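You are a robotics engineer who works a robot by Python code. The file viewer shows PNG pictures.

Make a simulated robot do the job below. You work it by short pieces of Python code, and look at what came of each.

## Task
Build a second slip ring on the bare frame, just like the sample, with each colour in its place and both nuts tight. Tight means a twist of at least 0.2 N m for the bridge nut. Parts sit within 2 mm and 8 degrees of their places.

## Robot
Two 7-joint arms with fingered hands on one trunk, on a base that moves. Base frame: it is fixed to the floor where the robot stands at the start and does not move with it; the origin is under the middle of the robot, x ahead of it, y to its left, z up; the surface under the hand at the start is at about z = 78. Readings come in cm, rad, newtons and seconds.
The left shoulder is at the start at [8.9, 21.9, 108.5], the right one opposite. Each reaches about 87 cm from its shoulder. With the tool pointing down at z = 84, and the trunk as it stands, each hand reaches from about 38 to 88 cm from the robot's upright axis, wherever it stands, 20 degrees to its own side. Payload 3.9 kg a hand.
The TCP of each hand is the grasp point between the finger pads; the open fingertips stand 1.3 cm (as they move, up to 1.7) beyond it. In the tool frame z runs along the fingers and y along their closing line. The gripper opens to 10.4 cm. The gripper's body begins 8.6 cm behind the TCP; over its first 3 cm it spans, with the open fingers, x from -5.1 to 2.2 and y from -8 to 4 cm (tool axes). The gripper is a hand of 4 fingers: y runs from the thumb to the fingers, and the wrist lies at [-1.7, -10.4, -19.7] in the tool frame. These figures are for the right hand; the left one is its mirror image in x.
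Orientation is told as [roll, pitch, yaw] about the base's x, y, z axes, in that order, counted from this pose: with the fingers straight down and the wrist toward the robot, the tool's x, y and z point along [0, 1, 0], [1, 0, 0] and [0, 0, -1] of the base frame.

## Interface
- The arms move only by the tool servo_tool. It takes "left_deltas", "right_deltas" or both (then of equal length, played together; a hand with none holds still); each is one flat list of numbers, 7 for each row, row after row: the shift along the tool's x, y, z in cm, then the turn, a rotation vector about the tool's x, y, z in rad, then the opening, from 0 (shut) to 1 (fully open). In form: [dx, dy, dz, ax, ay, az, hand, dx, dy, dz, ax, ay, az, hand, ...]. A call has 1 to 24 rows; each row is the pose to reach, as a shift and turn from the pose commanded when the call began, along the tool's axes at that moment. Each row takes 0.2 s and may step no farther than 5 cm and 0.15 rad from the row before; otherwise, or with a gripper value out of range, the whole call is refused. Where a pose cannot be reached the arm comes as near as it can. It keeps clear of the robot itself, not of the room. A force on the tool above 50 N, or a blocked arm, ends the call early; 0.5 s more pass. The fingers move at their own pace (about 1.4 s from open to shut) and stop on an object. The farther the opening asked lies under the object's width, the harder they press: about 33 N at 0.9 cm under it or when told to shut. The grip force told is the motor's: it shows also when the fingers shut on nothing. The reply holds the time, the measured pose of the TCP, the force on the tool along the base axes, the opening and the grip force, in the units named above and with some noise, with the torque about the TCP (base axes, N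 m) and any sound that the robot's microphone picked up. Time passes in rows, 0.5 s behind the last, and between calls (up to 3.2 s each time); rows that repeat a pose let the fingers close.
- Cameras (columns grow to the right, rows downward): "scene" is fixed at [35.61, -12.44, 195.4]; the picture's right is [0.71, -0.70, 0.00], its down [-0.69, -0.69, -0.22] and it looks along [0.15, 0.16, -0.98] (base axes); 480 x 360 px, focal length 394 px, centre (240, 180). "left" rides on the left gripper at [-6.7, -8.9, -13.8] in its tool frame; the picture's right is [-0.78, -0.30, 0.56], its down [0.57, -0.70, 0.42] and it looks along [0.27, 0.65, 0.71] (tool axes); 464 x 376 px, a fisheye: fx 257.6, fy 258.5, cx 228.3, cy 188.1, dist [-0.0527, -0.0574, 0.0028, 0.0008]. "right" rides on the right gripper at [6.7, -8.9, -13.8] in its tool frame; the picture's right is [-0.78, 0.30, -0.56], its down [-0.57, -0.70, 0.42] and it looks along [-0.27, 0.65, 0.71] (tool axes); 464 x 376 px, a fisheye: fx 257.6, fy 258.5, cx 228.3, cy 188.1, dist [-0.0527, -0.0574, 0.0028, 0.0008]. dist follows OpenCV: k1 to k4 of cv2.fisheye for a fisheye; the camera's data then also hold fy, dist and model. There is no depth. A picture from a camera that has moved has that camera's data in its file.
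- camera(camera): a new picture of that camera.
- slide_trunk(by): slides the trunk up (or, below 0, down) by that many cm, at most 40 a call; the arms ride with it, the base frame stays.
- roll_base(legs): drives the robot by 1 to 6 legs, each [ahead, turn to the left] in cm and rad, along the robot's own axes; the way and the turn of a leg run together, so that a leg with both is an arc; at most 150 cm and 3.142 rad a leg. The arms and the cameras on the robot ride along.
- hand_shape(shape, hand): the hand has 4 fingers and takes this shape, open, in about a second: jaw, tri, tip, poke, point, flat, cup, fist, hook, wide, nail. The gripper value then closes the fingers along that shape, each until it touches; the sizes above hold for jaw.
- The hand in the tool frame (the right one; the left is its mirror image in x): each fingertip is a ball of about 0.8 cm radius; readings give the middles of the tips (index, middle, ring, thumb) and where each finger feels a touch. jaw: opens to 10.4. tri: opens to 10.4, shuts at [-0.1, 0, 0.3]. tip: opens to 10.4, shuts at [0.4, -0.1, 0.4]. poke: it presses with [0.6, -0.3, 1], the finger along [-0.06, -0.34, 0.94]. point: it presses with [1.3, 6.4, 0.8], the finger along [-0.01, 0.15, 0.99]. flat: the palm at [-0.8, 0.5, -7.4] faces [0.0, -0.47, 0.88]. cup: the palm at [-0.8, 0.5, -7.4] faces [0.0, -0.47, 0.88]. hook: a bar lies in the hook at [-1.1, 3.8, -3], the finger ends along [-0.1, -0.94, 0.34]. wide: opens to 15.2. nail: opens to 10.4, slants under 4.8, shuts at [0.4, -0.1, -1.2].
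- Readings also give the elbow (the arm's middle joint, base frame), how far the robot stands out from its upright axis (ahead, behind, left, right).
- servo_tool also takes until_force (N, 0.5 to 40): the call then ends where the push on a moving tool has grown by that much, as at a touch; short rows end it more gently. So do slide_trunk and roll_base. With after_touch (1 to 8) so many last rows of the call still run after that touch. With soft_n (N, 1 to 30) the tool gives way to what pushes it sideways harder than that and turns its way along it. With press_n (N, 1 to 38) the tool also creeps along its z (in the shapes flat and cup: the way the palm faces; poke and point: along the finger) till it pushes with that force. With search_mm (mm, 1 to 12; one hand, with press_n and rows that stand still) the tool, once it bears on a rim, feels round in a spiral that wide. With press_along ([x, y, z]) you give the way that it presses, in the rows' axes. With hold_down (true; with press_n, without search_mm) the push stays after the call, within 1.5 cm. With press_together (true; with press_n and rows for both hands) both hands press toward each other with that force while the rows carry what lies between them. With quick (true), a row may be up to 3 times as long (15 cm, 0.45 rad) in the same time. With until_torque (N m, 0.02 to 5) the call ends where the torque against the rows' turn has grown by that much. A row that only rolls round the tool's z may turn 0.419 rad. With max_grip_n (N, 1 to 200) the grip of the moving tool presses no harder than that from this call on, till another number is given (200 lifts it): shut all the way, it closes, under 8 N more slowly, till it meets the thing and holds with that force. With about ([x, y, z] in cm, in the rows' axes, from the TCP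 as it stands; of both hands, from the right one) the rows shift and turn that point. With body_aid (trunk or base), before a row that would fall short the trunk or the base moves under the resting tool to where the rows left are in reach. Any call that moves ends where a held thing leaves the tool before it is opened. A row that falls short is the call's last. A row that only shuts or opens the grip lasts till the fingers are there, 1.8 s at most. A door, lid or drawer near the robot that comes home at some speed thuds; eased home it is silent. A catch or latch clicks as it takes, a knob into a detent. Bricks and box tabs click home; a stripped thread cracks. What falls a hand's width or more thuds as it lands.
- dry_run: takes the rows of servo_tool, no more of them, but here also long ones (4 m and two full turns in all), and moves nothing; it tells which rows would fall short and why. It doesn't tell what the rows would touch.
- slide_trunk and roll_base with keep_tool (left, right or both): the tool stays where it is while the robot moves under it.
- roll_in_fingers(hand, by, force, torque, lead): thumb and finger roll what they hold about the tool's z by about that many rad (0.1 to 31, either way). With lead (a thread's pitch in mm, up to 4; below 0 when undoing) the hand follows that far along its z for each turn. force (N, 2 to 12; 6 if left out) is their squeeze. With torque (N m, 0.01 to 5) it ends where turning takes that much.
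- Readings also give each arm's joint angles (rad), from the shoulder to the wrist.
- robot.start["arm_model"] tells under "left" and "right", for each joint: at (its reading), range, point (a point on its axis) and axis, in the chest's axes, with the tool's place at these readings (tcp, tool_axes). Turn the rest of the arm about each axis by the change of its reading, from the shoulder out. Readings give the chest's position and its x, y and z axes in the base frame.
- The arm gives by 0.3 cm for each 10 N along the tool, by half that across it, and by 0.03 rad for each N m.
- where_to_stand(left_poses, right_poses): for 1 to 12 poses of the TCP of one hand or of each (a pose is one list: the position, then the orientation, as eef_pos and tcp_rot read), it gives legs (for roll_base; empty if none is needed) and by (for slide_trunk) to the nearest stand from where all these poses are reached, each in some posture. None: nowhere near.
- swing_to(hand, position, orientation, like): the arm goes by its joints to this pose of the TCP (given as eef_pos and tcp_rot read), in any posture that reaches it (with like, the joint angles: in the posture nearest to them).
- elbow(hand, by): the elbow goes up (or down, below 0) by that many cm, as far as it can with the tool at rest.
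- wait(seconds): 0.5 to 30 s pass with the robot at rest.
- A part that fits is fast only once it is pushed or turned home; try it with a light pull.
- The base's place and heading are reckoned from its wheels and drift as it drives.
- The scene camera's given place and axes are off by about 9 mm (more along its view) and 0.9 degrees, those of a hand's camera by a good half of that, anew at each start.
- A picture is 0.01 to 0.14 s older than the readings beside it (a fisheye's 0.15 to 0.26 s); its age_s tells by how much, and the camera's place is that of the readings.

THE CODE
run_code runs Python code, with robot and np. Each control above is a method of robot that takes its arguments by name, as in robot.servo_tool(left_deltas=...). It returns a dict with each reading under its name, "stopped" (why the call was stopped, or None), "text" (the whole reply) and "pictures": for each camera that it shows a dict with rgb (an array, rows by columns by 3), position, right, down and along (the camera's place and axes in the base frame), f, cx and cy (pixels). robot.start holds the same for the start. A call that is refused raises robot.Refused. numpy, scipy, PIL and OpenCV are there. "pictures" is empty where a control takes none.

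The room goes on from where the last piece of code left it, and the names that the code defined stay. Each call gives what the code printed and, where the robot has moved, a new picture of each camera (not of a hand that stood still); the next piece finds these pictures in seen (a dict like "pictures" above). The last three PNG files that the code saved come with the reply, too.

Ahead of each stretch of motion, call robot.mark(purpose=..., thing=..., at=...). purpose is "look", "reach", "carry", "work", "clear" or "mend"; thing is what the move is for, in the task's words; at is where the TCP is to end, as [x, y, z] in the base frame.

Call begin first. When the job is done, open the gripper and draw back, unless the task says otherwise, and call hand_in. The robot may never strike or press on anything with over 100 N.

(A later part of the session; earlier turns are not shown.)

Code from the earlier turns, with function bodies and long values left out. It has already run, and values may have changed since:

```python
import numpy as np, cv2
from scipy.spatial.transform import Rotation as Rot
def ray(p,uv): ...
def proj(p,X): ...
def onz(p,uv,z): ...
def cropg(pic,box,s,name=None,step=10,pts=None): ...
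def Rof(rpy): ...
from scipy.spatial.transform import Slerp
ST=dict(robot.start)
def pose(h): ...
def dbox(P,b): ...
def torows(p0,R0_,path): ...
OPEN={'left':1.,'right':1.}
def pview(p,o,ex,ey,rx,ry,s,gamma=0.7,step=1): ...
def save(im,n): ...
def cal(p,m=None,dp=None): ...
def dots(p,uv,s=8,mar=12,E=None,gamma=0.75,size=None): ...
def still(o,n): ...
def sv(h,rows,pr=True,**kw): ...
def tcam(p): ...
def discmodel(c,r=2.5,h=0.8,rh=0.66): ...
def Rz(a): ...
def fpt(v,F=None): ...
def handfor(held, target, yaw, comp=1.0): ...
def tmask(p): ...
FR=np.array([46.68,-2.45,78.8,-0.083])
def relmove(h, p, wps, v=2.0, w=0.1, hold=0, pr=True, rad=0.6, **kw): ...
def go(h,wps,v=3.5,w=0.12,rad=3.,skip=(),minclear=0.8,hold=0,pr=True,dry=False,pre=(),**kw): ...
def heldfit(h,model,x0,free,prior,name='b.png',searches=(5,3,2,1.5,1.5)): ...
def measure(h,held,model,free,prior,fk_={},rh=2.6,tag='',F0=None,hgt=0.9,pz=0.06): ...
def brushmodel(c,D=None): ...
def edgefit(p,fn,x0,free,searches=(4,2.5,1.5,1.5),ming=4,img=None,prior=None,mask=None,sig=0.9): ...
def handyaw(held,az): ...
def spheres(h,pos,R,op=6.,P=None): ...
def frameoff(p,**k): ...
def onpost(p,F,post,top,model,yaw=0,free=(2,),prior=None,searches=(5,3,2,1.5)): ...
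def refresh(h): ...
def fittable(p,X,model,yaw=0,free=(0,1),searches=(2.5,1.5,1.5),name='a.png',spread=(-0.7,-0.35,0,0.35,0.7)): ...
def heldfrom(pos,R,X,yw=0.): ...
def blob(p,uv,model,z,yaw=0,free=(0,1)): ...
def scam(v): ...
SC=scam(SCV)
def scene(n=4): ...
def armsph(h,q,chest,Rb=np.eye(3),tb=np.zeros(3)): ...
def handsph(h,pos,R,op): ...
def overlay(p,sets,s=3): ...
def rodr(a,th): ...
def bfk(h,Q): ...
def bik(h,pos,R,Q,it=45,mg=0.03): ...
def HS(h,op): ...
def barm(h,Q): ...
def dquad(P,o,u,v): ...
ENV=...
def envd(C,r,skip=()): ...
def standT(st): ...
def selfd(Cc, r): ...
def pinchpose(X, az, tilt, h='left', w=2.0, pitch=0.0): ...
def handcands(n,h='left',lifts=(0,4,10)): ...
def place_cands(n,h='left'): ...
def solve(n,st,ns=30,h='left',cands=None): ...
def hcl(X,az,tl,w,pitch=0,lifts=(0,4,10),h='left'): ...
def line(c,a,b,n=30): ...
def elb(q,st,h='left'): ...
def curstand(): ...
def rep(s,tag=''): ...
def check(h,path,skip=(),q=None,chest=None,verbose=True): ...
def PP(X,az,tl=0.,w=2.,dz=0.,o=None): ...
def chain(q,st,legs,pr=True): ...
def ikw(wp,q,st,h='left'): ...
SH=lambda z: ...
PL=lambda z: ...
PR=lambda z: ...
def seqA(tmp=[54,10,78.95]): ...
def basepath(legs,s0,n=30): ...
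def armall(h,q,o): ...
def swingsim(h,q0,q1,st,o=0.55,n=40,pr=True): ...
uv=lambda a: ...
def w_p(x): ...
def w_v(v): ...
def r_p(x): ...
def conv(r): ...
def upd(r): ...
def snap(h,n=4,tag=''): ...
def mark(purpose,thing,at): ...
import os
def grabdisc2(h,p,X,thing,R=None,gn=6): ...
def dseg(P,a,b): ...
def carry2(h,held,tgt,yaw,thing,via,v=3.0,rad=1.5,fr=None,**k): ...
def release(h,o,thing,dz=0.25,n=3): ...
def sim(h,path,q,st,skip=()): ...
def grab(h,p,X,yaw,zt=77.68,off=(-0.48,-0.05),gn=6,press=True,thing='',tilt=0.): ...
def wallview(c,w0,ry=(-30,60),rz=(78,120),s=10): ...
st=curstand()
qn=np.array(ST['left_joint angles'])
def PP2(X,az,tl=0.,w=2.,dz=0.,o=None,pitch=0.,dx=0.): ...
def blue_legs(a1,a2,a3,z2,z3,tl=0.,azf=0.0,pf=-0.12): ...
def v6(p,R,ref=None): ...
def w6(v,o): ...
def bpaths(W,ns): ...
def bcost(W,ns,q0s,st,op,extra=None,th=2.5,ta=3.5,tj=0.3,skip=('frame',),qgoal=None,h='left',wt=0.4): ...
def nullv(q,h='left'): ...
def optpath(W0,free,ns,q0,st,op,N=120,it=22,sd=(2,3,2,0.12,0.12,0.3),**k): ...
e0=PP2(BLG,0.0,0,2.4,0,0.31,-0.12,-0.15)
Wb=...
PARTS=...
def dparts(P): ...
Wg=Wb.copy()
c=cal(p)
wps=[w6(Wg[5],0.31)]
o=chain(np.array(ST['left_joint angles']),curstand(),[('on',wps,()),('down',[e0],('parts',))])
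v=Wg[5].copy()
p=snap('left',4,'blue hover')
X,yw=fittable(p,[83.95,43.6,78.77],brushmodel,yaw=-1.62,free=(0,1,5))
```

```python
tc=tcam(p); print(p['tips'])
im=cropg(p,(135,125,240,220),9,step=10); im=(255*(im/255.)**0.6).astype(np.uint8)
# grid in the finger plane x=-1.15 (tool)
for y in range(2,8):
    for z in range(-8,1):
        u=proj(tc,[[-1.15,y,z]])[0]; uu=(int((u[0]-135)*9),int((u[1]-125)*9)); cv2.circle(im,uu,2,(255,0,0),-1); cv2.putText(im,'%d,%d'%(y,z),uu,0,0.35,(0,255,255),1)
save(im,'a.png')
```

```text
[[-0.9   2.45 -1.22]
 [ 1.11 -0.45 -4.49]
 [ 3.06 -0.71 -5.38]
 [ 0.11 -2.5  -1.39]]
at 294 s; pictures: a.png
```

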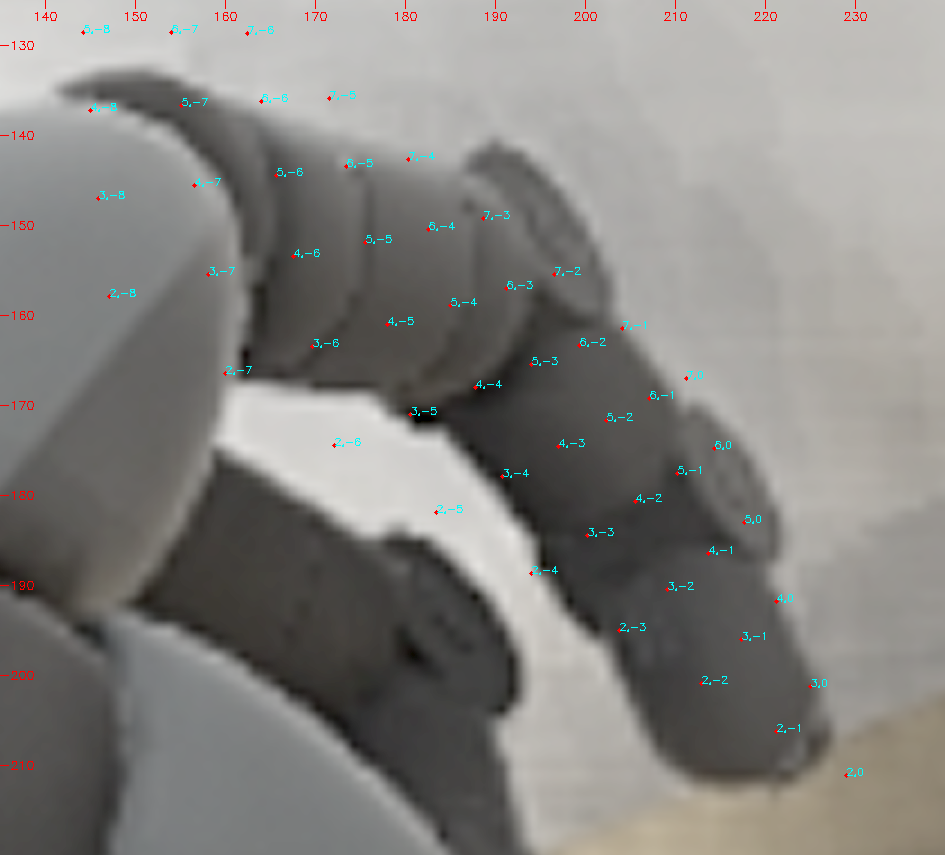

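```python
for nm,u in(('PIP',(195.5,150.5)),('DIP',(216.3,178.5))):
    d=ray(tc,np.array([u],float))[0]
    print(nm,[(xx,(tc['position']+d*(xx-tc['position'][0])/d[0]).round(2)[1:].tolist()) for xx in(-1.8,-2.0,-2.2)])
for nm,u in(('midPIP',(186,194.5)),):
    d=ray(tc,np.array([u],float))[0]
    print(nm,[(xx,(tc['position']+d*(xx-tc['position'][0])/d[0]).round(2)[1:].tolist()) for xx in(0.1,0.3)])
```

```text
PIP [(-1.8, [5.95, -3.27]), (-2.0, [5.38, -3.69]), (-2.2, [4.82, -4.12])]
DIP [(-1.8, [4.01, -1.51]), (-2.0, [3.52, -2.0]), (-2.2, [3.03, -2.49])]
midPIP [(0.1, [2.97, -3.13]), (0.3, [3.3, -2.81])]
at 294 s; pictures: none, as the robot has not moved
```

```python
ps=scene(8); pos,R=pose('left')
im=cropg(ps,(195,0,255,55),16,step=10); im=(255*(im/255.)**0.7).astype(np.uint8)
for y in range(2,8):
    for z in (-4,):
        u=proj(SC,[pos+R@[-1.1,y,z]])[0]; uu=(int((u[0]-195)*16),int((u[1])*16)); cv2.circle(im,uu,3,(255,0,0),-1); cv2.putText(im,'%d'%(y),uu,0,0.5,(0,255,255),1)
for t in p['tips']:
    u=proj(SC,[pos+R@t])[0]; cv2.circle(im,(int((u[0]-195)*16),int((u[1])*16)),4,(0,255,0),-1)
save(im,'a.png')
```

```text
at 294 s; pictures: a.png
```

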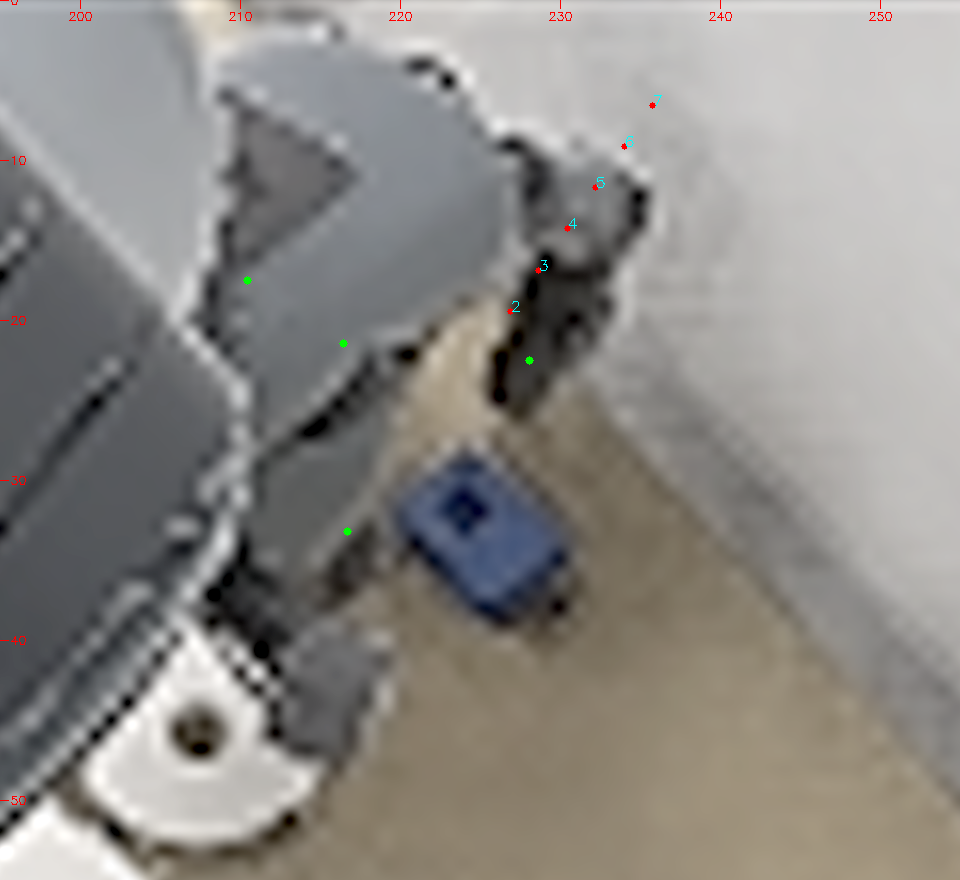

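```python
Rg=Rof([-0.01,-0.085,0.11]); loc=np.array([0.03,0.22,-1.12]); pg=X-Rg@loc
low=min((pg+Rg@t)[2]-0.8 for t in p['tips'][[0,3]]); pg[2]+=78.15-low
print(pg.round(2),'tips',[(pg+Rg@t).round(2) for t in p['tips'][[0,3]]],'knuckle x %.2f edge %.2f'%((pg+Rg@[-1.1,5.6,-4])[0],84.55+0.08*43.5))
o=OPEN['left']
r=relmove('left',p,[(pg+[0,0,1.5],Rg,o),(pg,Rg,o)],v=0.8,w=0.05,rad=0.3,until_force=3)
p3=snap('left',3,'blue down')
X2,yw2=fittable(p3,X,brushmodel,yaw=yw,free=(0,1,5))
```

```text
[84.05 43.47 77.78] tips [array([86.47, 42.84, 79.21]), array([81.45, 43.3 , 78.95])] knuckle x 89.38 edge 88.03
stop: stopped in row 6 (left hand): the force on the tool changed by as much as was asked; the commanded pose now lies on the row's line, as far along as the tool got | pos [83.932, 43.629, 79.06] rot [-0.014, -0.089, 0.1055] F [-2.2, 1.2, -0.4] T [-0.03, -0.08, 0.03] open 3.23 grip 0.0
   > left_touch: [[-1.4, 6.04, -3.87], -, -, -]
   > left joints allow a turn about the tool's z of: [1.571, -2.443]
   > stopped in row 6 (left hand): the force on the tool changed by as much as was asked; the commanded pose now lies on the row's line, as far along as the tool got
   tips [[-0.89, 2.34, -1.2], [1.11, -0.45, -4.49], [3.06, -0.71, -5.38], [0.11, -2.5, -1.39]]
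part [84.3  43.4  78.77] yaw -1.637 rms 0.43 inl 0.93 tool [-0.15  0.21  0.09]
at 296 s; pictures: scene, left, a.png
```

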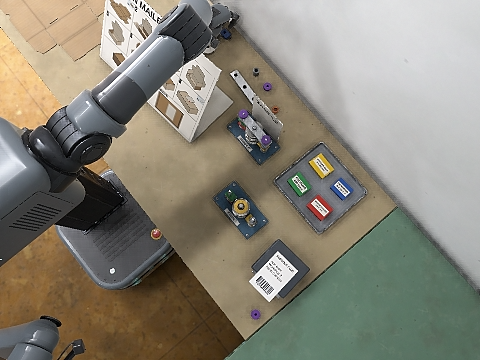

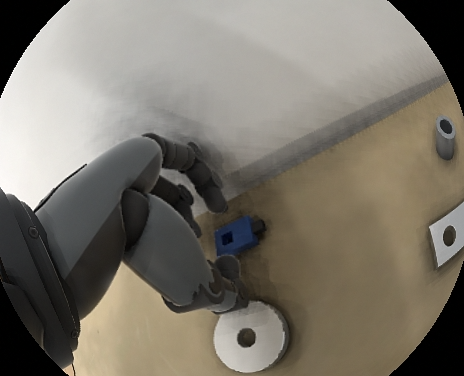

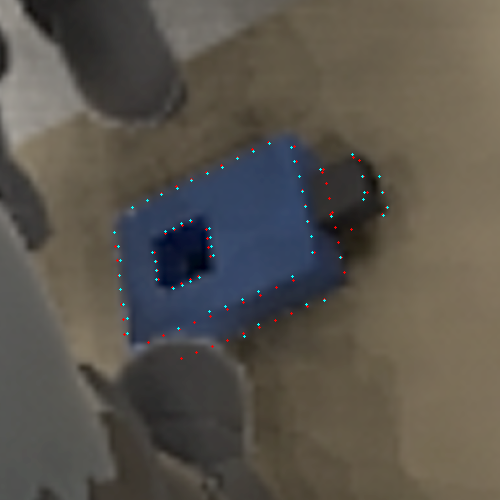

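```python
pos,R=pose('left'); tch=pos+R@[-1.4,6.04,-3.87]; print('wall0',tch[0]-0.079*tch[1]); WALL0=86.2
def HS(h,op):
    C,r=spheres(h,np.zeros(3),np.eye(3),op); s=1 if h=='right' else -1; g=op/2
    C[0]=[6.95*s,-9.5,-14.4]; r[0]=2.1; r[1]=1.6; r[3]=3.6
    C[5]=[1.2*s,g+2.1,-2.0]; C[6]=[1.25*s,0.8*g+3.7,-3.9]; C[7]=[1.1*s,0.4*g+3.0,-6.0]
    k=np.ones(len(r),bool); k[2]=False; return C[k],r[k]
Rg=p3['R']; pg=p3['pos']+[-0.17,0,0]+Rg@[-0.15,0,0]
low=min((pg+Rg@t)[2]-0.8 for t in p['tips'][[0,3]]); z0=pg[2]; pg[2]+=78.12-low
print(p3['pos'].round(2),pg.round(2),[(pg+Rg@t).round(2) for t in p['tips'][[0,3]]],X2)
mark('reach','blue brush',pg)
r=sv('left',torows(p3['pos'],p3['R'],[(np.r_[pg[:2],z0-0.15],Rg,o),(np.r_[pg[:2],z0-0.7],Rg,o),(pg,Rg,o)]),until_force=4)
if not r['stopped']:
    r=sv('left',still(o,3)+still(0,6),press_n=3,max_grip_n=7,press_along=[float(a) for a in Rg.T@[0,0,-1.]])
    if r['left_gripper_force']>3:
        pos,R=pose('left'); x0=heldfrom(pos,R,X2,yw2); print(x0.round(2))
        p2,HELD=heldfit('left',brushmodel,x0,(0,1,2,3,4,5),(0.3,0.3,0.1,0.06,0.06,0.15))
```

```text
wall0 86.32444437308848
[84.07 43.52 78.84] [83.91 43.37 77.76] [array([86.32, 42.74, 79.21]), array([81.3 , 43.22, 78.92])] [84.29674315 43.39694525 78.77      ]
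stop: stopped in row 3 (left hand): the force on the tool changed by as much as was asked; the commanded pose now lies on the row's line, as far along as the tool got | pos [83.977, 43.369, 78.23] rot [-0.014, -0.089, 0.1045] F [-0.5, -0.2, 1.2] T [-0.03, -0.02, -0.01] open 3.28 grip 0.1
   > left_touch: [[-1.55, 6.03, -3.85], -, -, [0.11, -4.7, -1.05]]
   > left joints allow a turn about the tool's z of: [1.571, -0.698]
   > stopped in row 3 (left hand): the force on the tool changed by as much as was asked; the commanded pose now lies on the row's line, as far along as the tool got
   tips [[-0.89, 2.34, -1.2], [1.11, -0.45, -4.49], [3.06, -0.71, -5.38], [-0.12, -2.52, -1.31]]
at 298 s; pictures: scene, left
```

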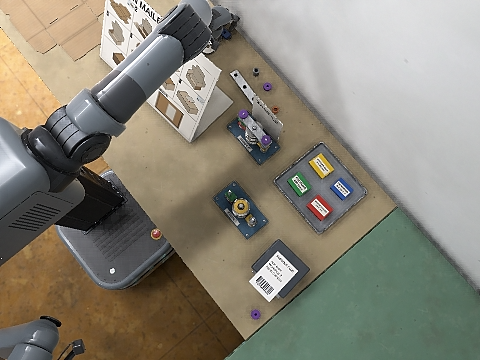

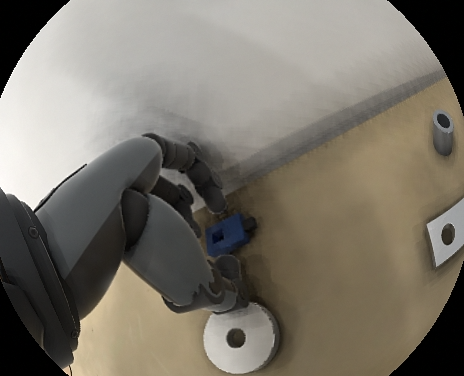

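```python
p4=snap('left',4,'blue down 2'); print(p4['pos'].round(2),p4['read'])
X3,yw3=fittable(p4,X2,brushmodel,yaw=yw2,free=(0,1,5),name='a.png')
XW,_=fittable(p4,[76.6,43.7,78.77],discmodel,name='b.png')
XW0,_=fittable(p,[76.6,43.7,78.77],discmodel,name='c.png')
print([(p4['pos']+p4['R']@t).round(2) for t in p4['tips'][[0,3]]],(p4['pos']+p4['R']@[0.11,-4.7,-1.05]).round(2),(p4['pos']+p4['R']@[-1.55,6.03,-3.85]).round(2))
os.remove('c.png')
```

```text
[83.83 43.4  78.14] [83.977 43.369 78.23 ]
part [84.11 43.57 78.77] yaw -1.615 rms 0.40 inl 0.91 tool [ 0.13  0.35 -0.61]
part [76.73 43.74 78.77] yaw 0.000 rms 0.43 inl 0.78 tool [ 1.07 -6.94 -1.27]
part [76.79 43.65 78.77] yaw 0.000 rms 0.50 inl 0.86 tool [ 1.38 -6.2   1.23]
[array([86.13, 42.76, 79.55]), array([81.23, 43.02, 79.22])] [79.07 43.02 78.76] [89.62 42.49 82.52]
at 298 s; pictures: a.png, b.png
```

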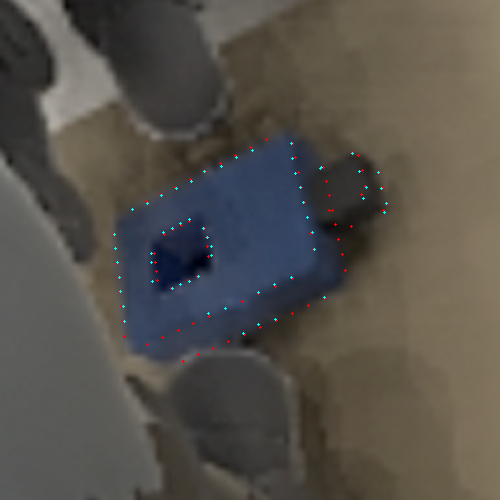

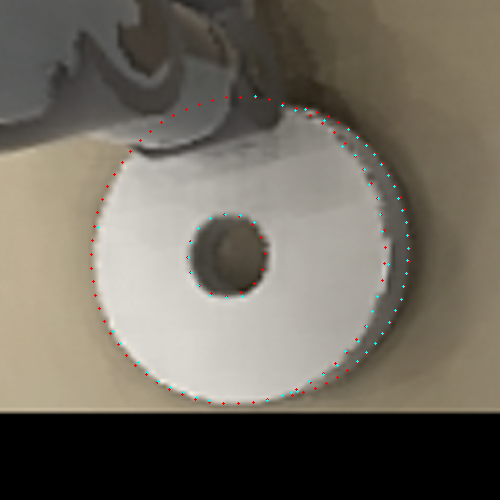

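```python
Rg=Rof([-0.014,-0.06,0.355]); ti=np.array([-0.88,2.25,-1.22]); tt=np.array([0.1,-2.33,-1.39]); o=0.275
pg=np.array([85.98,43.25,0])-Rg@ti; pg[2]=0; pg[2]=78.12+0.8-min((Rg@ti)[2],(Rg@tt)[2])
print(pg.round(2),(pg+Rg@ti).round(2),(pg+Rg@tt).round(2),(pg+Rg@[0.1,-4.4,-2.1]).round(2))
sl=Slerp([0,1],Rot.from_matrix([p4['R'],Rg])); pu=np.r_[pg[:2],p4['pos'][2]+0.25]
path=[(p4['pos']*0.65+pu*0.35+[-0.04,0,0.15],sl(0.35).as_matrix(),o),(p4['pos']*0.25+pu*0.75+[0,0,0.06],sl(0.75).as_matrix(),o),(pu,Rg,o),(pu*0.5+pg*0.5,Rg,o),(pg,Rg,o)]
mark('mend','blue brush',pg)
r=sv('left',torows(p4['pos'],p4['R'],path),until_force=4)
if not r['stopped']:
    mark('reach','blue brush',pg)
    r=sv('left',still(o,3)+still(0,6),press_n=3,max_grip_n=7,press_along=[float(a) for a in Rg.T@[0,0,-1.]])
    if r['left_gripper_force']>3:
        pos,R=pose('left'); x0=heldfrom(pos,R,X3,yw3+0.1); print(x0.round(2))
        p2,HELD=heldfit('left',brushmodel,x0,(0,1,2,3,4,5),(0.3,0.3,0.1,0.06,0.06,0.2))
```

```text
[83.64 43.3  77.67] [85.98 43.25 79.04] [81.34 42.58 78.92] [79.36 41.85 79.5 ]
stop: None | pos [83.546, 43.372, 77.76] rot [-0.021, -0.055, 0.3525] F [0.1, 0.3, 0.4] T [0.0, 0.02, 0.03] open 2.87 grip 0.1
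   > left joints allow a turn about the tool's z of: [1.745, -1.92]
   tips [[-0.89, 2.07, -1.19], [1.11, -0.45, -4.49], [3.06, -0.71, -5.38], [-0.19, -2.31, -1.31]]
stop: None | pos [83.56, 43.162, 77.51] rot [-0.021, -0.055, 0.3505] F [0.5, -0.5, 3.2] T [0.01, 0.03, 0.04] open 1.93 grip 6.9
   > left_mean force: [-0.49, -0.09, 2.52]
   > left_touch: [[-0.43, 0.97, -0.81], -, -, [-0.33, -1.53, -0.83]]
   > right_mean force: [0.2, -0.11, 0.0]
   > left joints allow a turn about the tool's z of: [1.745, -1.92]
   tips [[-0.91, 1.54, -1.23], [1.02, -0.29, -5.59], [2.92, -0.51, -6.29], [-0.12, -1.85, -1.38]]
[ 0.17  0.72 -1.23  0.06  0.02  2.85]
held [-0.079  0.7   -1.205  0.075  0.02   2.792] rms 0.42 inl 0.85
at 302 s; pictures: scene, left, b.png
```

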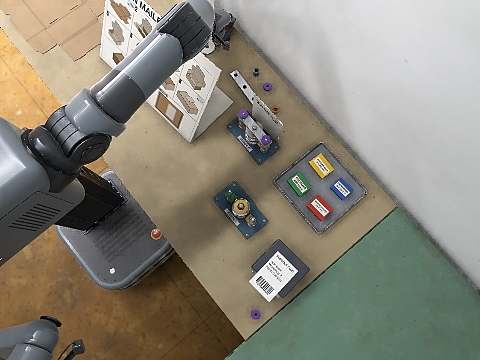

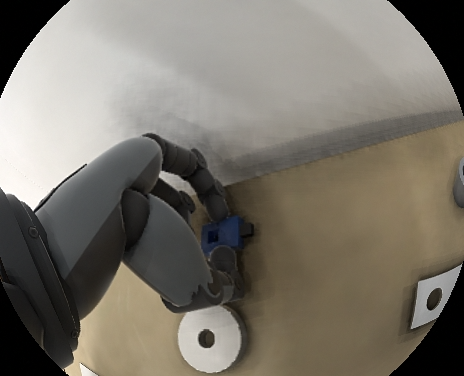

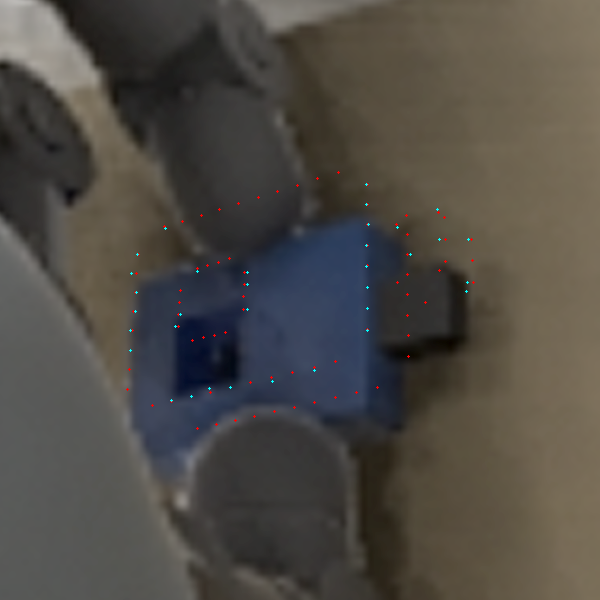

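```python
def HS(h,op):
    C,r=spheres(h,np.zeros(3),np.eye(3),op); s=1 if h=='right' else -1; g=op/2
    C[0]=[6.95*s,-9.5,-14.4]; r[0]=2.1; r[1]=1.6; r[3]=3.6
    C[5]=[1.2*s,g+2.1,-2.0]; C[6]=[1.25*s,0.8*g+3.7,-3.9]; C[7]=[1.1*s,0.4*g+3.0,-6.0]; C[9]=[0,-g-2.8,-2.15]
    k=np.ones(len(r),bool); k[2]=False; return C[k],r[k]
tc=tcam(p2); x0=np.array([0.05,-0.2,-1.2,0.06,0.02,2.8])
HELD,i=edgefit(tc,brushmodel(tc),x0,(0,1,2,3,4,5),mask=tmask(p2),prior=(0.3,0.3,0.1,0.06,0.06,0.2),searches=(4,3,2,1.5,1.5)); print(HELD.round(3),i['rms'],i['inl'])
save(dots(tc,i['uv'],size=600,mar=20,E=i['E']),'b.png')
PARTS['W1']=([76.76,43.7],2.5,78.8)
yawp=handyaw(HELD,FR[3]+np.pi/2); print('hand yaw at the post',yawp)
H0=HELD.copy(); H0[2]=-1.12
pe,Re=handfor(H0,fpt([0,-5,11.0]),yawp); pos,R=pose('left'); qn=np.array(ST['left_joint angles']); st=curstand()
s1=(pos+[-0.5,0,2.2],R); qs,_,_=ikw(s1,qn,st)
EX=(np.array([[0,-0.2,-0.7],[-1.8,-0.7,-0.7]]),np.array([1.3,1.0]))
W0=[v6(*s1),[80,36,82.5,0.15,0.1,0.76],[79.3,20,88,0.08,0.07,0.95],[74.7,-1,95,0,0.1,1.4],[57,-6,93,0.03,0.05,2.7],v6(pe+[0,0,1.5],Re,3.3)]
Wr=optpath(W0,[1,2,3,4],[4,5,6,8,5],qs,st,2.4,th=2.2,extra=EX,sd=(1.5,2.5,1.5,0.1,0.1,0.25),it=25)
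o=chain(qn,st,[('back',[w6(v,0.24) for v in Wr]+[(pe,Re,0.24)],('frame',))]); print(o[0]['Q'][::2].round(2))
```

```text
[ 0.168  0.135 -1.219  0.052  0.025  2.78 ] 0.3338402204882524 1.0
hand yaw at the post -2.860324776835882
cost 14.9
[[83.06 43.16 79.71 -0.02 -0.06  0.35]
 [79.39 35.87 82.9   0.11  0.11  0.77]
 [78.83 26.93 89.1   0.04  0.07  1.12]
 [72.15  5.96 97.76 -0.03  0.2   2.02]
 [55.43 -1.31 93.64  0.06  0.08  2.76]
 [46.32 -7.07 90.25 -0.02 -0.05  3.42]]
back         n30 err 0.00 jm 0.25(j3) step 0.30 hand {'sign': 2.4, 'wall': 0.8, 'posts': 1.3, 'parts': 1.3} arm {'card': 3.3, 'wall': 4.6} self 22 [ 0.49  1.86 -1.25  1.71 -0.35  0.88  1.18] [ 58.  23. 127.]
[[ 0.06  1.87 -2.18  1.4  -0.94 -0.32 -1.7 ]
 [ 0.41  2.04 -2.32  1.49 -0.97  0.02 -1.72]
 [ 0.38  2.13 -2.11  1.51 -0.97  0.37 -1.62]
 [ 0.36  2.22 -1.87  1.54 -1.1   0.68 -1.31]
 [ 0.37  2.25 -1.69  1.53 -1.11  0.94 -1.07]
 [ 0.39  2.24 -1.55  1.5  -1.06  1.15 -0.84]
 [ 0.42  2.2  -1.42  1.44 -1.01  1.33 -0.59]
 [ 0.45  2.14 -1.3   1.36 -0.96  1.48 -0.33]
 [ 0.48  2.08 -1.23  1.35 -0.89  1.55 -0.05]
 [ 0.49  2.04 -1.22  1.43 -0.78  1.51  0.23]
 [ 0.5   2.01 -1.22  1.52 -0.66  1.41  0.49]
 [ 0.51  1.98 -1.23  1.6  -0.55  1.28  0.72]
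 [ 0.51  1.94 -1.23  1.64 -0.47  1.15  0.91]
 [ 0.5   1.91 -1.24  1.69 -0.39  1.    1.1 ]
 [ 0.49  1.88 -1.25  1.72 -0.35  0.89  1.18]]
at 302 s; pictures: b.png
```

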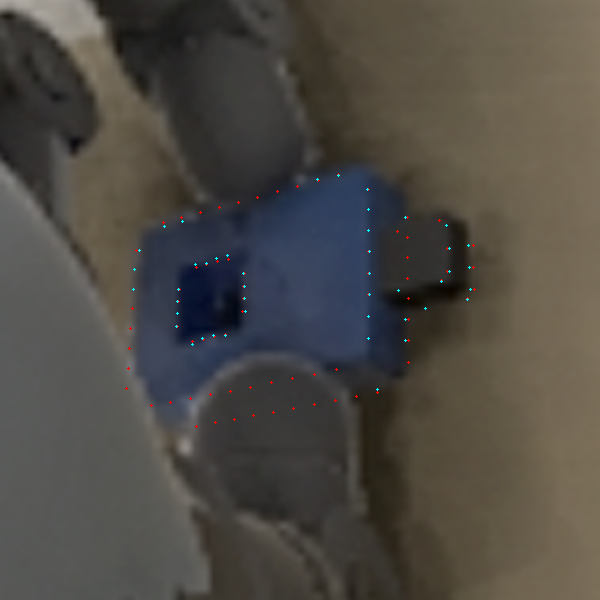

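```python
mark('carry','blue brush',pe-[0,0,3.5])
wps=[w6(v,0) for v in Wr[1:4]]
r=go('left',wps,v=3.2,w=0.13,rad=2.,pre=(0.4,1.1,2.0),skip=('parts',),minclear=0.3)
print(ST['left_joint angles'])
if not r['stopped'] and r['left_gripper_force']>3:
    r=go('left',[w6(Wr[4],0),w6(Wr[5],0),(pe,Re,0)],v=3.0,w=0.13,rad=1.5,skip=('frame',),hold=2)
    print(ST['left_joint angles'])
    p,HELD,F=measure('left',H0,brushmodel,(0,1,2,3,4,5),(0.3,0.3,0.15,0.1,0.1,0.15),fk_=dict(lev=(4.8,6.4,5.6),parts=('plate','label','shaft','postL','postR')),rh=3.0,tag='blue over post',pz=0.1,hgt=0.8)
```

```text
plan         n20 err 0.00 jm 0.03(j3) step 0.55 hand {'sign': 2.4, 'wall': 0.5} arm {'card': 3.4, 'wall': 4.5} self 22 [ 0.79  2.08 -1.49  1.32 -1.03  1.58 -0.17] [ 57.  27. 132.]
stop: stopped in row 20 (left hand): the held thing left the tool; the commanded pose is now the measured one | pos [72.739, 7.107, 97.13] rot [-0.033, 0.187, 1.9785] F [-0.7, 0.2, -0.5] T [-0.02, -0.02, 0.0] open 0.21 grip 0.0
   > left joints allow a turn about the tool's z of: [2.443, -2.967]
   > heard: thud
   > stopped in row 20 (left hand): the held thing left the tool; the commanded pose is now the measured one
[0.572, 2.101, -1.354, 1.328, -0.986, 1.532, -0.237]
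at 306 s; pictures: scene, left
```

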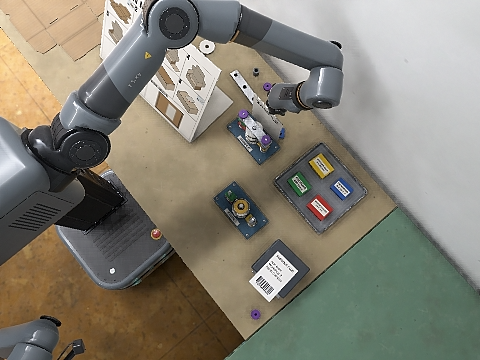

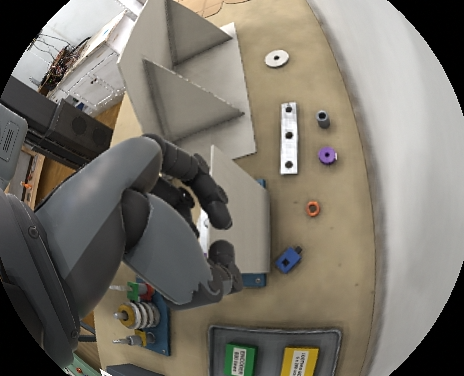

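```python
OPEN['left']=0.02
p=snap('left',4,'blue dropped'); c=cal(p); ps=scene(6)
save(pview(c,[0,0,78.77],[0,-1,0],[1,0,0],(-34,4),(66,88),28,step=2),'a.png')
save(cropg(ps,(255,100,315,160),12,step=10),'b.png')
print(ST['left_fingertips'],ST['left_opening'])
```

```text
[[-0.85, 0.63, -1.07], [1.12, -0.43, -4.62], [3.02, -0.71, -5.43], [0.02, -1.19, -1.32]] 0.21
at 306 s; pictures: a.png, b.png
```

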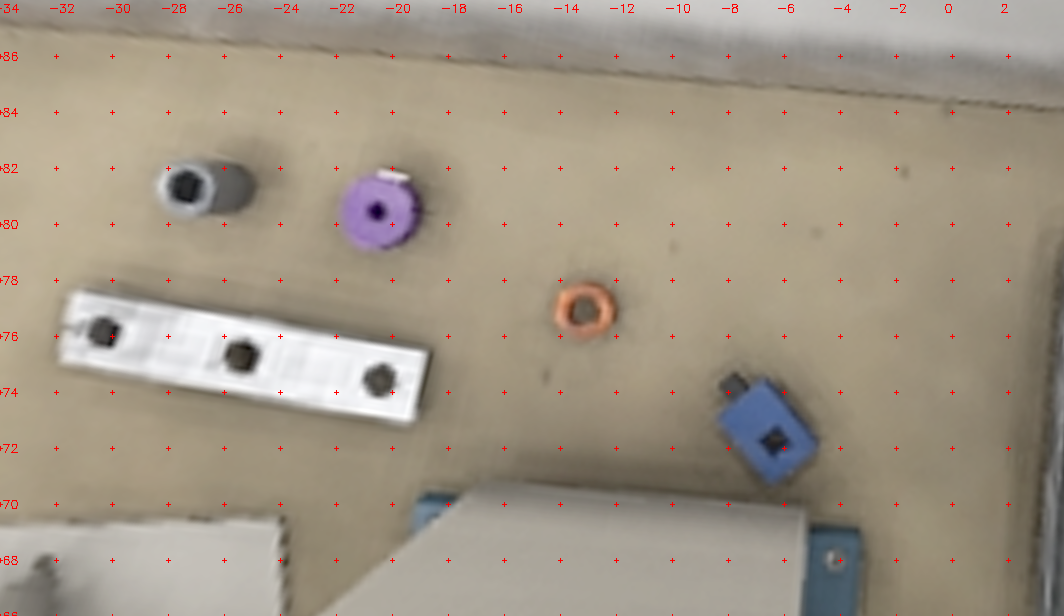

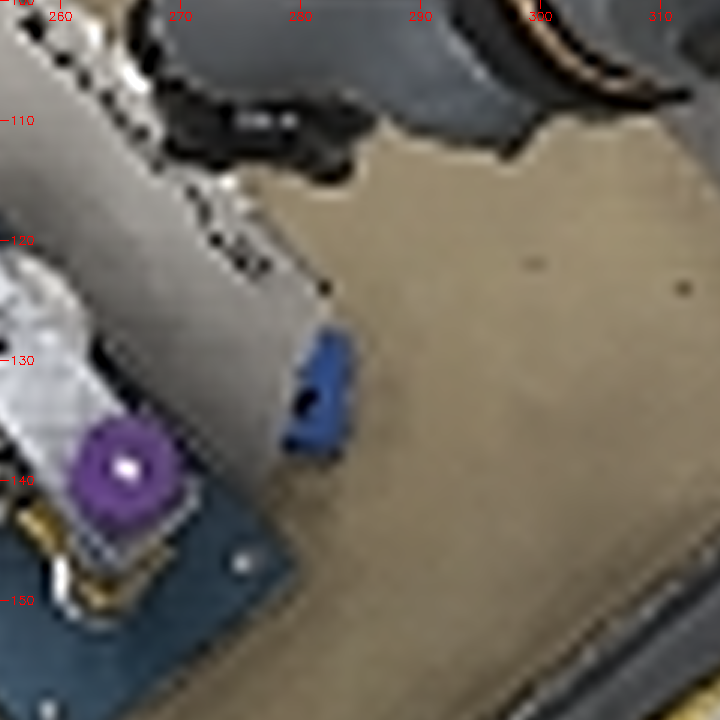

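```python
XB,ywB=fittable(p,[72.3,6.35,78.77],brushmodel,yaw=0.62,free=(0,1,5),name='b.png')
c=cal(p)
# sign and sample plate in this picture
print('sign foot',onz(c,np.array([[269,200],[267,272]],float),78.87).round(2))
im=cropg(p,(195,135,315,300),6,step=10)
for P_ in ([69.65,4.8,78.9],[70.6,16.75,78.9],[69.65,4.8,94.3],[70.6,16.75,94.3],[69.65,4.8,86]):
    u=proj(c,[P_])[0]; cv2.circle(im,(int((u[0]-195)*6),int((u[1]-135)*6)),3,(255,0,0),-1)
save(im,'a.png')
u_=np.array([np.cos(ywB),np.sin(ywB),0]); n_=np.array([-u_[1],u_[0],0])
def hc2(X,az,tl,w,pitch=0,lifts=(0,3),skip=()):
    Ch,rh=HS('left',w); pp,R=pinchpose(X,az,tl,'left',w-0.3,pitch); C=np.r_[Ch,[[1.7,-10.4,-19.7]]]@R.T+pp; r=np.r_[rh,3.7]
    D_={k:np.min([f(C+[0,0,z])-r for z in lifts],0) for k,f in ENV.items() if k not in skip}; k=min(D_,key=lambda k:D_[k].min())
    return round(float(D_[k].min()),2),k[:4],int(D_[k].argmin())
for da in (0.25,0.35,0.45,0.55,0.65):
    Xc=XB+u_*0.45+n_*0.25+[0,0,0.15]
    print('az %.2f'%(ywB+da),[(tl,hc2(Xc,ywB+da,tl,4.1)) for tl in (0.4,0.5,0.6,0.7)])
```

```text
part [72.21  6.37 78.77] yaw 0.653 rms 0.39 inl 0.81 tool [ 1.46  2.95 18.06]
sign foot [[70.76 15.58 78.87]
 [69.54  5.24 78.87]]
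az 0.90 [(0.4, (-0.9, 'samp', 7)), (0.5, (-0.9, 'samp', 7)), (0.6, (-0.9, 'samp', 7)), (0.7, (-0.9, 'samp', 7))]
az 1.00 [(0.4, (-0.86, 'samp', 7)), (0.5, (-0.87, 'samp', 7)), (0.6, (-0.89, 'samp', 7)), (0.7, (-0.9, 'samp', 7))]
az 1.10 [(0.4, (-0.9, 'sign', 15)), (0.5, (-0.65, 'samp', 7)), (0.6, (-0.67, 'samp', 7)), (0.7, (-0.68, 'samp', 7))]
az 1.20 [(0.4, (-0.94, 'sign', 15)), (0.5, (-0.52, 'sign', 15)), (0.6, (-0.43, 'samp', 7)), (0.7, (-0.45, 'samp', 7))]
az 1.30 [(0.4, (-1.05, 'sign', 14)), (0.5, (-0.62, 'sign', 14)), (0.6, (-0.19, 'samp', 7)), (0.7, (-0.46, 'wall', 0))]
at 306 s; pictures: b.png, a.png
```

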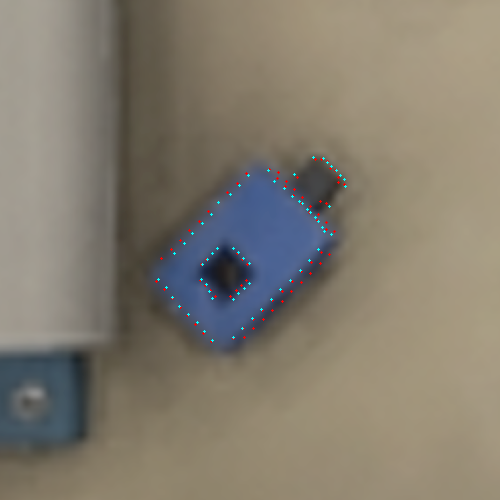

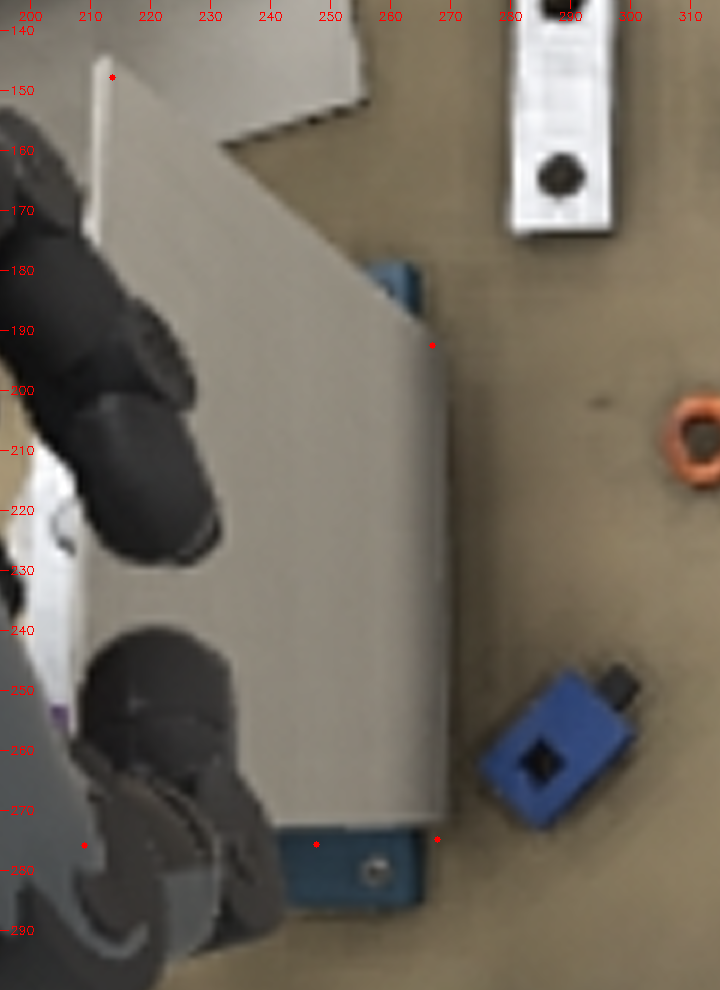

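```python
a=onz(c,np.array([[268.3,271.5],[268.5,190.5]]),77.97); b=onz(c,np.array([[264.5,286],[263.5,178.5]]),78.8); print(a.round(2),b.round(2))
d=ray(c,np.array([[212.5,144.5]]))[0]; print('sign top corner',(c['position']+d*(a[1,1]-c['position'][1])/d[1]).round(2))
SG0=np.r_[a[0,:2]-[0.15,0],78.]; SGV=np.r_[a[1,:2]-a[0,:2],0]
ENV['sign']=lambda P:dquad(P,SG0,np.array([0,0,16.3]),SGV)-0.2
RS_=Rz(-0.08); SP0=np.r_[b[0,:2],0]
ENV['sample']=lambda P:np.minimum(dbox(P,([63,4.6,77],[68.3,17.9,88.3])),dbox((P-SP0)@RS_,([-8.6,0,77],[0.1,16.1,78.85])))
def HS(h,op):
    C,r=spheres(h,np.zeros(3),np.eye(3),op); s=1 if h=='right' else -1; g=op/2
    C[0]=[6.95*s,-9.5,-14.4]; r[0]=2.1; r[1]=1.6; r[3]=3.6
    C[5]=[1.2*s,g+2.1,-2.0]; C[6]=[1.25*s,0.8*g+3.7,-3.9]; C[7]=[1.1*s,0.4*g+3.0,-6.0]; C[9]=[0,-g-2.8,-2.15]
    C[4]=[0.9*s,g+0.8,-1.2]; C[8]=[0,-g-0.85,-1.35]; r[4]=r[8]=0.82
    C[12]=[-1.1*s,3.1,-4.1]; C[13]=[-1.1*s,0.2,-4.15]; C[15]=[-3.4*s,2.6,-4.6]; C[16]=[-3.15*s,0.1,-4.9]
    k=np.ones(len(r),bool); k[2]=False; return C[k],r[k]
for da in (0.15,0.25,0.35,0.45,0.55,0.65):
    Xc=XB+u_*0.45+n_*0.25+[0,0,0.15]
    print('az %.2f'%(ywB+da),[(tl,hc2(Xc,ywB+da,tl,4.1)) for tl in (0.4,0.5,0.6,0.7)])
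```

```text
[[69.43  5.32 77.97]
 [70.57 17.38 77.97]] [[69.01  3.26 78.8 ]
 [70.25 19.13 78.8 ]]
sign top corner [70.31 17.38 94.03]
az 0.80 [(0.4, (-0.17, 'samp', 8)), (0.5, (-0.18, 'samp', 8)), (0.6, (-0.19, 'samp', 8)), (0.7, (-0.21, 'samp', 8))]
az 0.90 [(0.4, (0.07, 'sign', 15)), (0.5, (0.16, 'samp', 8)), (0.6, (0.18, 'samp', 8)), (0.7, (0.19, 'samp', 8))]
az 1.00 [(0.4, (-0.0, 'sign', 15)), (0.5, (0.43, 'sign', 15)), (0.6, (0.6, 'samp', 8)), (0.7, (0.63, 'samp', 8))]
az 1.10 [(0.4, (-0.05, 'sign', 15)), (0.5, (0.4, 'sign', 15)), (0.6, (0.86, 'sign', 15)), (0.7, (1.07, 'samp', 8))]
az 1.20 [(0.4, (-0.2, 'sign', 14)), (0.5, (0.27, 'sign', 14)), (0.6, (0.75, 'sign', 14)), (0.7, (0.68, 'wall', 0))]
az 1.30 [(0.4, (-0.47, 'sign', 14)), (0.5, (0.01, 'sign', 14)), (0.6, (0.1, 'wall', 0)), (0.7, (-0.46, 'wall', 0))]
at 306 s; pictures: none, as the robot has not moved
```

```python
st=curstand(); qn=np.array(ST['left_joint angles']); PARTS['O1']=([76.9,13.0],1.0,78.8)
AZ,TL=1.04,0.6; Xc=XB+u_*0.45+n_*0.15+[0,0,0.12]; XT=np.array([77.8,3.6,78.89])
legs=[('hover',[PP2(Xc,1.3,0.35,3.8,13,0.3,dx=4.0),PP2(Xc,AZ,TL,3.8,6,0.41,dx=2.0),PP2(Xc,AZ,TL,3.8,2.6,0.41,dx=0.8)],()),
      ('down',[PP2(Xc,AZ,TL,3.8,0,0.41)],()),
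      ('slide',[PP2(Xc+[2.5,-1,0],0.8,0.5,3.0,0,0.32),PP2(XT,0.12,0.35,3.0,0,0.32)],()),
      ('up',[PP2(XT,0.12,0.35,3.0,2.5,0.41),PP2(XT,1.25,0.05,2.2,2.8,0.33)],()),
      ('down',[PP2(XT,1.25,0.05,2.2,0,0.33)],())]
o=chain(qn,st,legs)
for x in (77,77.5,78,78.5):
    print(x,[(az,hc2([x,3.6,78.89],az,0.0,3.4,lifts=(0,3,6))) for az in (1.0,1.15,1.3,1.45)])
```

```text
hover        n12 err 0.00 jm 0.12(j6) step 0.15 hand {'sign': 1.7, 'sample': 2.7, 'wall': -1.8, 'parts': 2.8} arm {'wall': -1.4} self 23 [ 0.61  1.26 -1.42  0.34 -1.4   1.85 -1.44] [ 55.  14. 113.]
down         n 2 err 0.00 jm 0.17(j6) step 0.06 hand {'sign': 0.9, 'sample': 0.8, 'tray': 3.0, 'wall': 2.9, 'parts': 1.3} arm {'wall': 1.6} self 22 [ 0.6   1.17 -1.43  0.24 -1.4   1.83 -1.46] [ 53.  13. 111.]
slide        n10 err 0.00 jm 0.23(j6) step 0.12 hand {'sign': 1.5, 'sample': 1.2, 'wall': 2.3, 'parts': 1.4} arm {'wall': 2.2} self 23 [ 0.65  1.58 -1.51  1.08 -1.81  1.18 -1.45] [ 58.  18. 121.]
up           n13 err 0.00 jm 0.47(j6) step 0.07 hand {'sign': 2.8, 'tray': 2.6, 'wall': -0.3} arm {'wall': 1.7} self 24 [ 0.61  1.45 -1.41  0.65 -1.35  1.54 -0.79] [ 57.  16. 117.]
down         n 2 err 0.00 jm 0.48(j6) step 0.07 hand {'tray': 1.2, 'wall': -0.3} arm {'wall': 1.7} self 24 [ 0.59  1.36 -1.42  0.53 -1.34  1.51 -0.82] [ 56.  15. 115.]
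77 [(1.0, (1.7, 'tray', 8)), (1.15, (1.43, 'tray', 8)), (1.3, (1.04, 'wall', 0)), (1.45, (-0.3, 'wall', 0))]
77.5 [(1.0, (1.7, 'tray', 8)), (1.15, (1.43, 'tray', 8)), (1.3, (0.54, 'wall', 0)), (1.45, (-0.8, 'wall', 0))]
78 [(1.0, (1.7, 'tray', 8)), (1.15, (1.43, 'tray', 8)), (1.3, (0.05, 'wall', 0)), (1.45, (-1.3, 'wall', 0))]
78.5 [(1.0, (1.7, 'tray', 8)), (1.15, (1.03, 'wall', 0)), (1.3, (-0.45, 'wall', 0)), (1.45, (-1.79, 'wall', 0))]
at 306 s; pictures: none, as the robot has not moved
```

```python
XT=np.array([77.3,4.2,78.89])
v1=PP2(Xc,AZ,0.45,3.8,15,0.41,dx=2.0)
o1=chain(qn,st,[('via',[PP2(Xc,1.35,0.15,3.8,18,0.25,dx=2.0),v1],())])
st2=(*st[:3],st[3]-7); q=o1[0]['q']
for dz in (0,-3,-7):
    Rb,tb=standT((*st[:3],st[3]+dz)); C,r_=armall('left',q,0.41); print(dz,{k:round(float(d),1) for k,d in envd(C@Rb.T+tb,r_).items() if d<5})
legs=[('hover',[PP2(Xc,AZ,TL,3.8,2.6,0.41,dx=0.8)],()),
      ('down',[PP2(Xc,AZ,TL,3.8,0,0.41)],()),
      ('slide',[PP2(Xc+[2.3,-0.7,0],0.8,0.5,3.0,0,0.32),PP2(XT,-0.03,0.3,3.0,0,0.32)],()),
      ('up',[PP2(XT,-0.03,0.3,3.0,2.5,0.41),PP2(XT,1.13,0.0,2.2,2.8,0.33)],()),
      ('down',[PP2(XT,1.13,0.0,2.2,0,0.33)],())]
o=chain(q,st2,legs)
```

```text
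via          n11 err 0.00 jm 0.13(j6) step 0.12 hand {'sign': 2.9, 'wall': 1.6} arm {'wall': 1.4} self 23 [ 0.62  1.72 -1.28  0.91 -1.43  1.88 -1.21] [ 58.  20. 124.]
0 {'sign': 2.9, 'wall': 1.4}
-3 {'sign': 2.5, 'sample': 4.6, 'wall': 1.4}
-7 {'sign': 2.3, 'sample': 3.8, 'wall': 1.4}
hover        n 3 err 0.00 jm 0.07(j6) step 0.12 hand {'sign': 1.7, 'sample': 2.7, 'wall': 2.3, 'parts': 2.8} arm {'wall': 0.6} self 24 [ 0.62  1.5  -1.31  0.65 -1.45  1.93 -1.35] [ 57.  17. 112.]
down         n 2 err 0.00 jm 0.10(j6) step 0.03 hand {'sign': 0.9, 'sample': 0.8, 'tray': 3.0, 'wall': 2.9, 'parts': 1.3} arm {'wall': 1.1} self 24 [ 0.59  1.45 -1.32  0.63 -1.43  1.9  -1.33] [ 57.  16. 111.]
slide        n12 err 0.00 jm 0.15(j6) step 0.09 hand {'sign': 0.6, 'sample': 1.1, 'wall': 2.9, 'parts': 1.4} arm {'sign': 2.9, 'wall': 1.8} self 24 [ 0.56  1.86 -1.35  1.4  -1.88  1.13 -1.48] [ 58.  22. 120.]
up           n13 err 0.00 jm 0.47(j6) step 0.08 hand {'sign': 0.7, 'sample': 3.0, 'wall': 2.1} arm {'sign': 3.4, 'wall': 3.8} self 24 [ 0.59  1.73 -1.31  1.03 -1.44  1.53 -0.73] [ 58.  20. 117.]
down         n 2 err 0.00 jm 0.50(j6) step 0.04 hand {'sign': 2.2, 'tray': 2.0, 'wall': 2.1} arm {'wall': 3.8} self 25 [ 0.57  1.67 -1.32  0.98 -1.44  1.5  -0.73] [ 58.  19. 116.]
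at 306 s; pictures: none, as the robot has not moved
```

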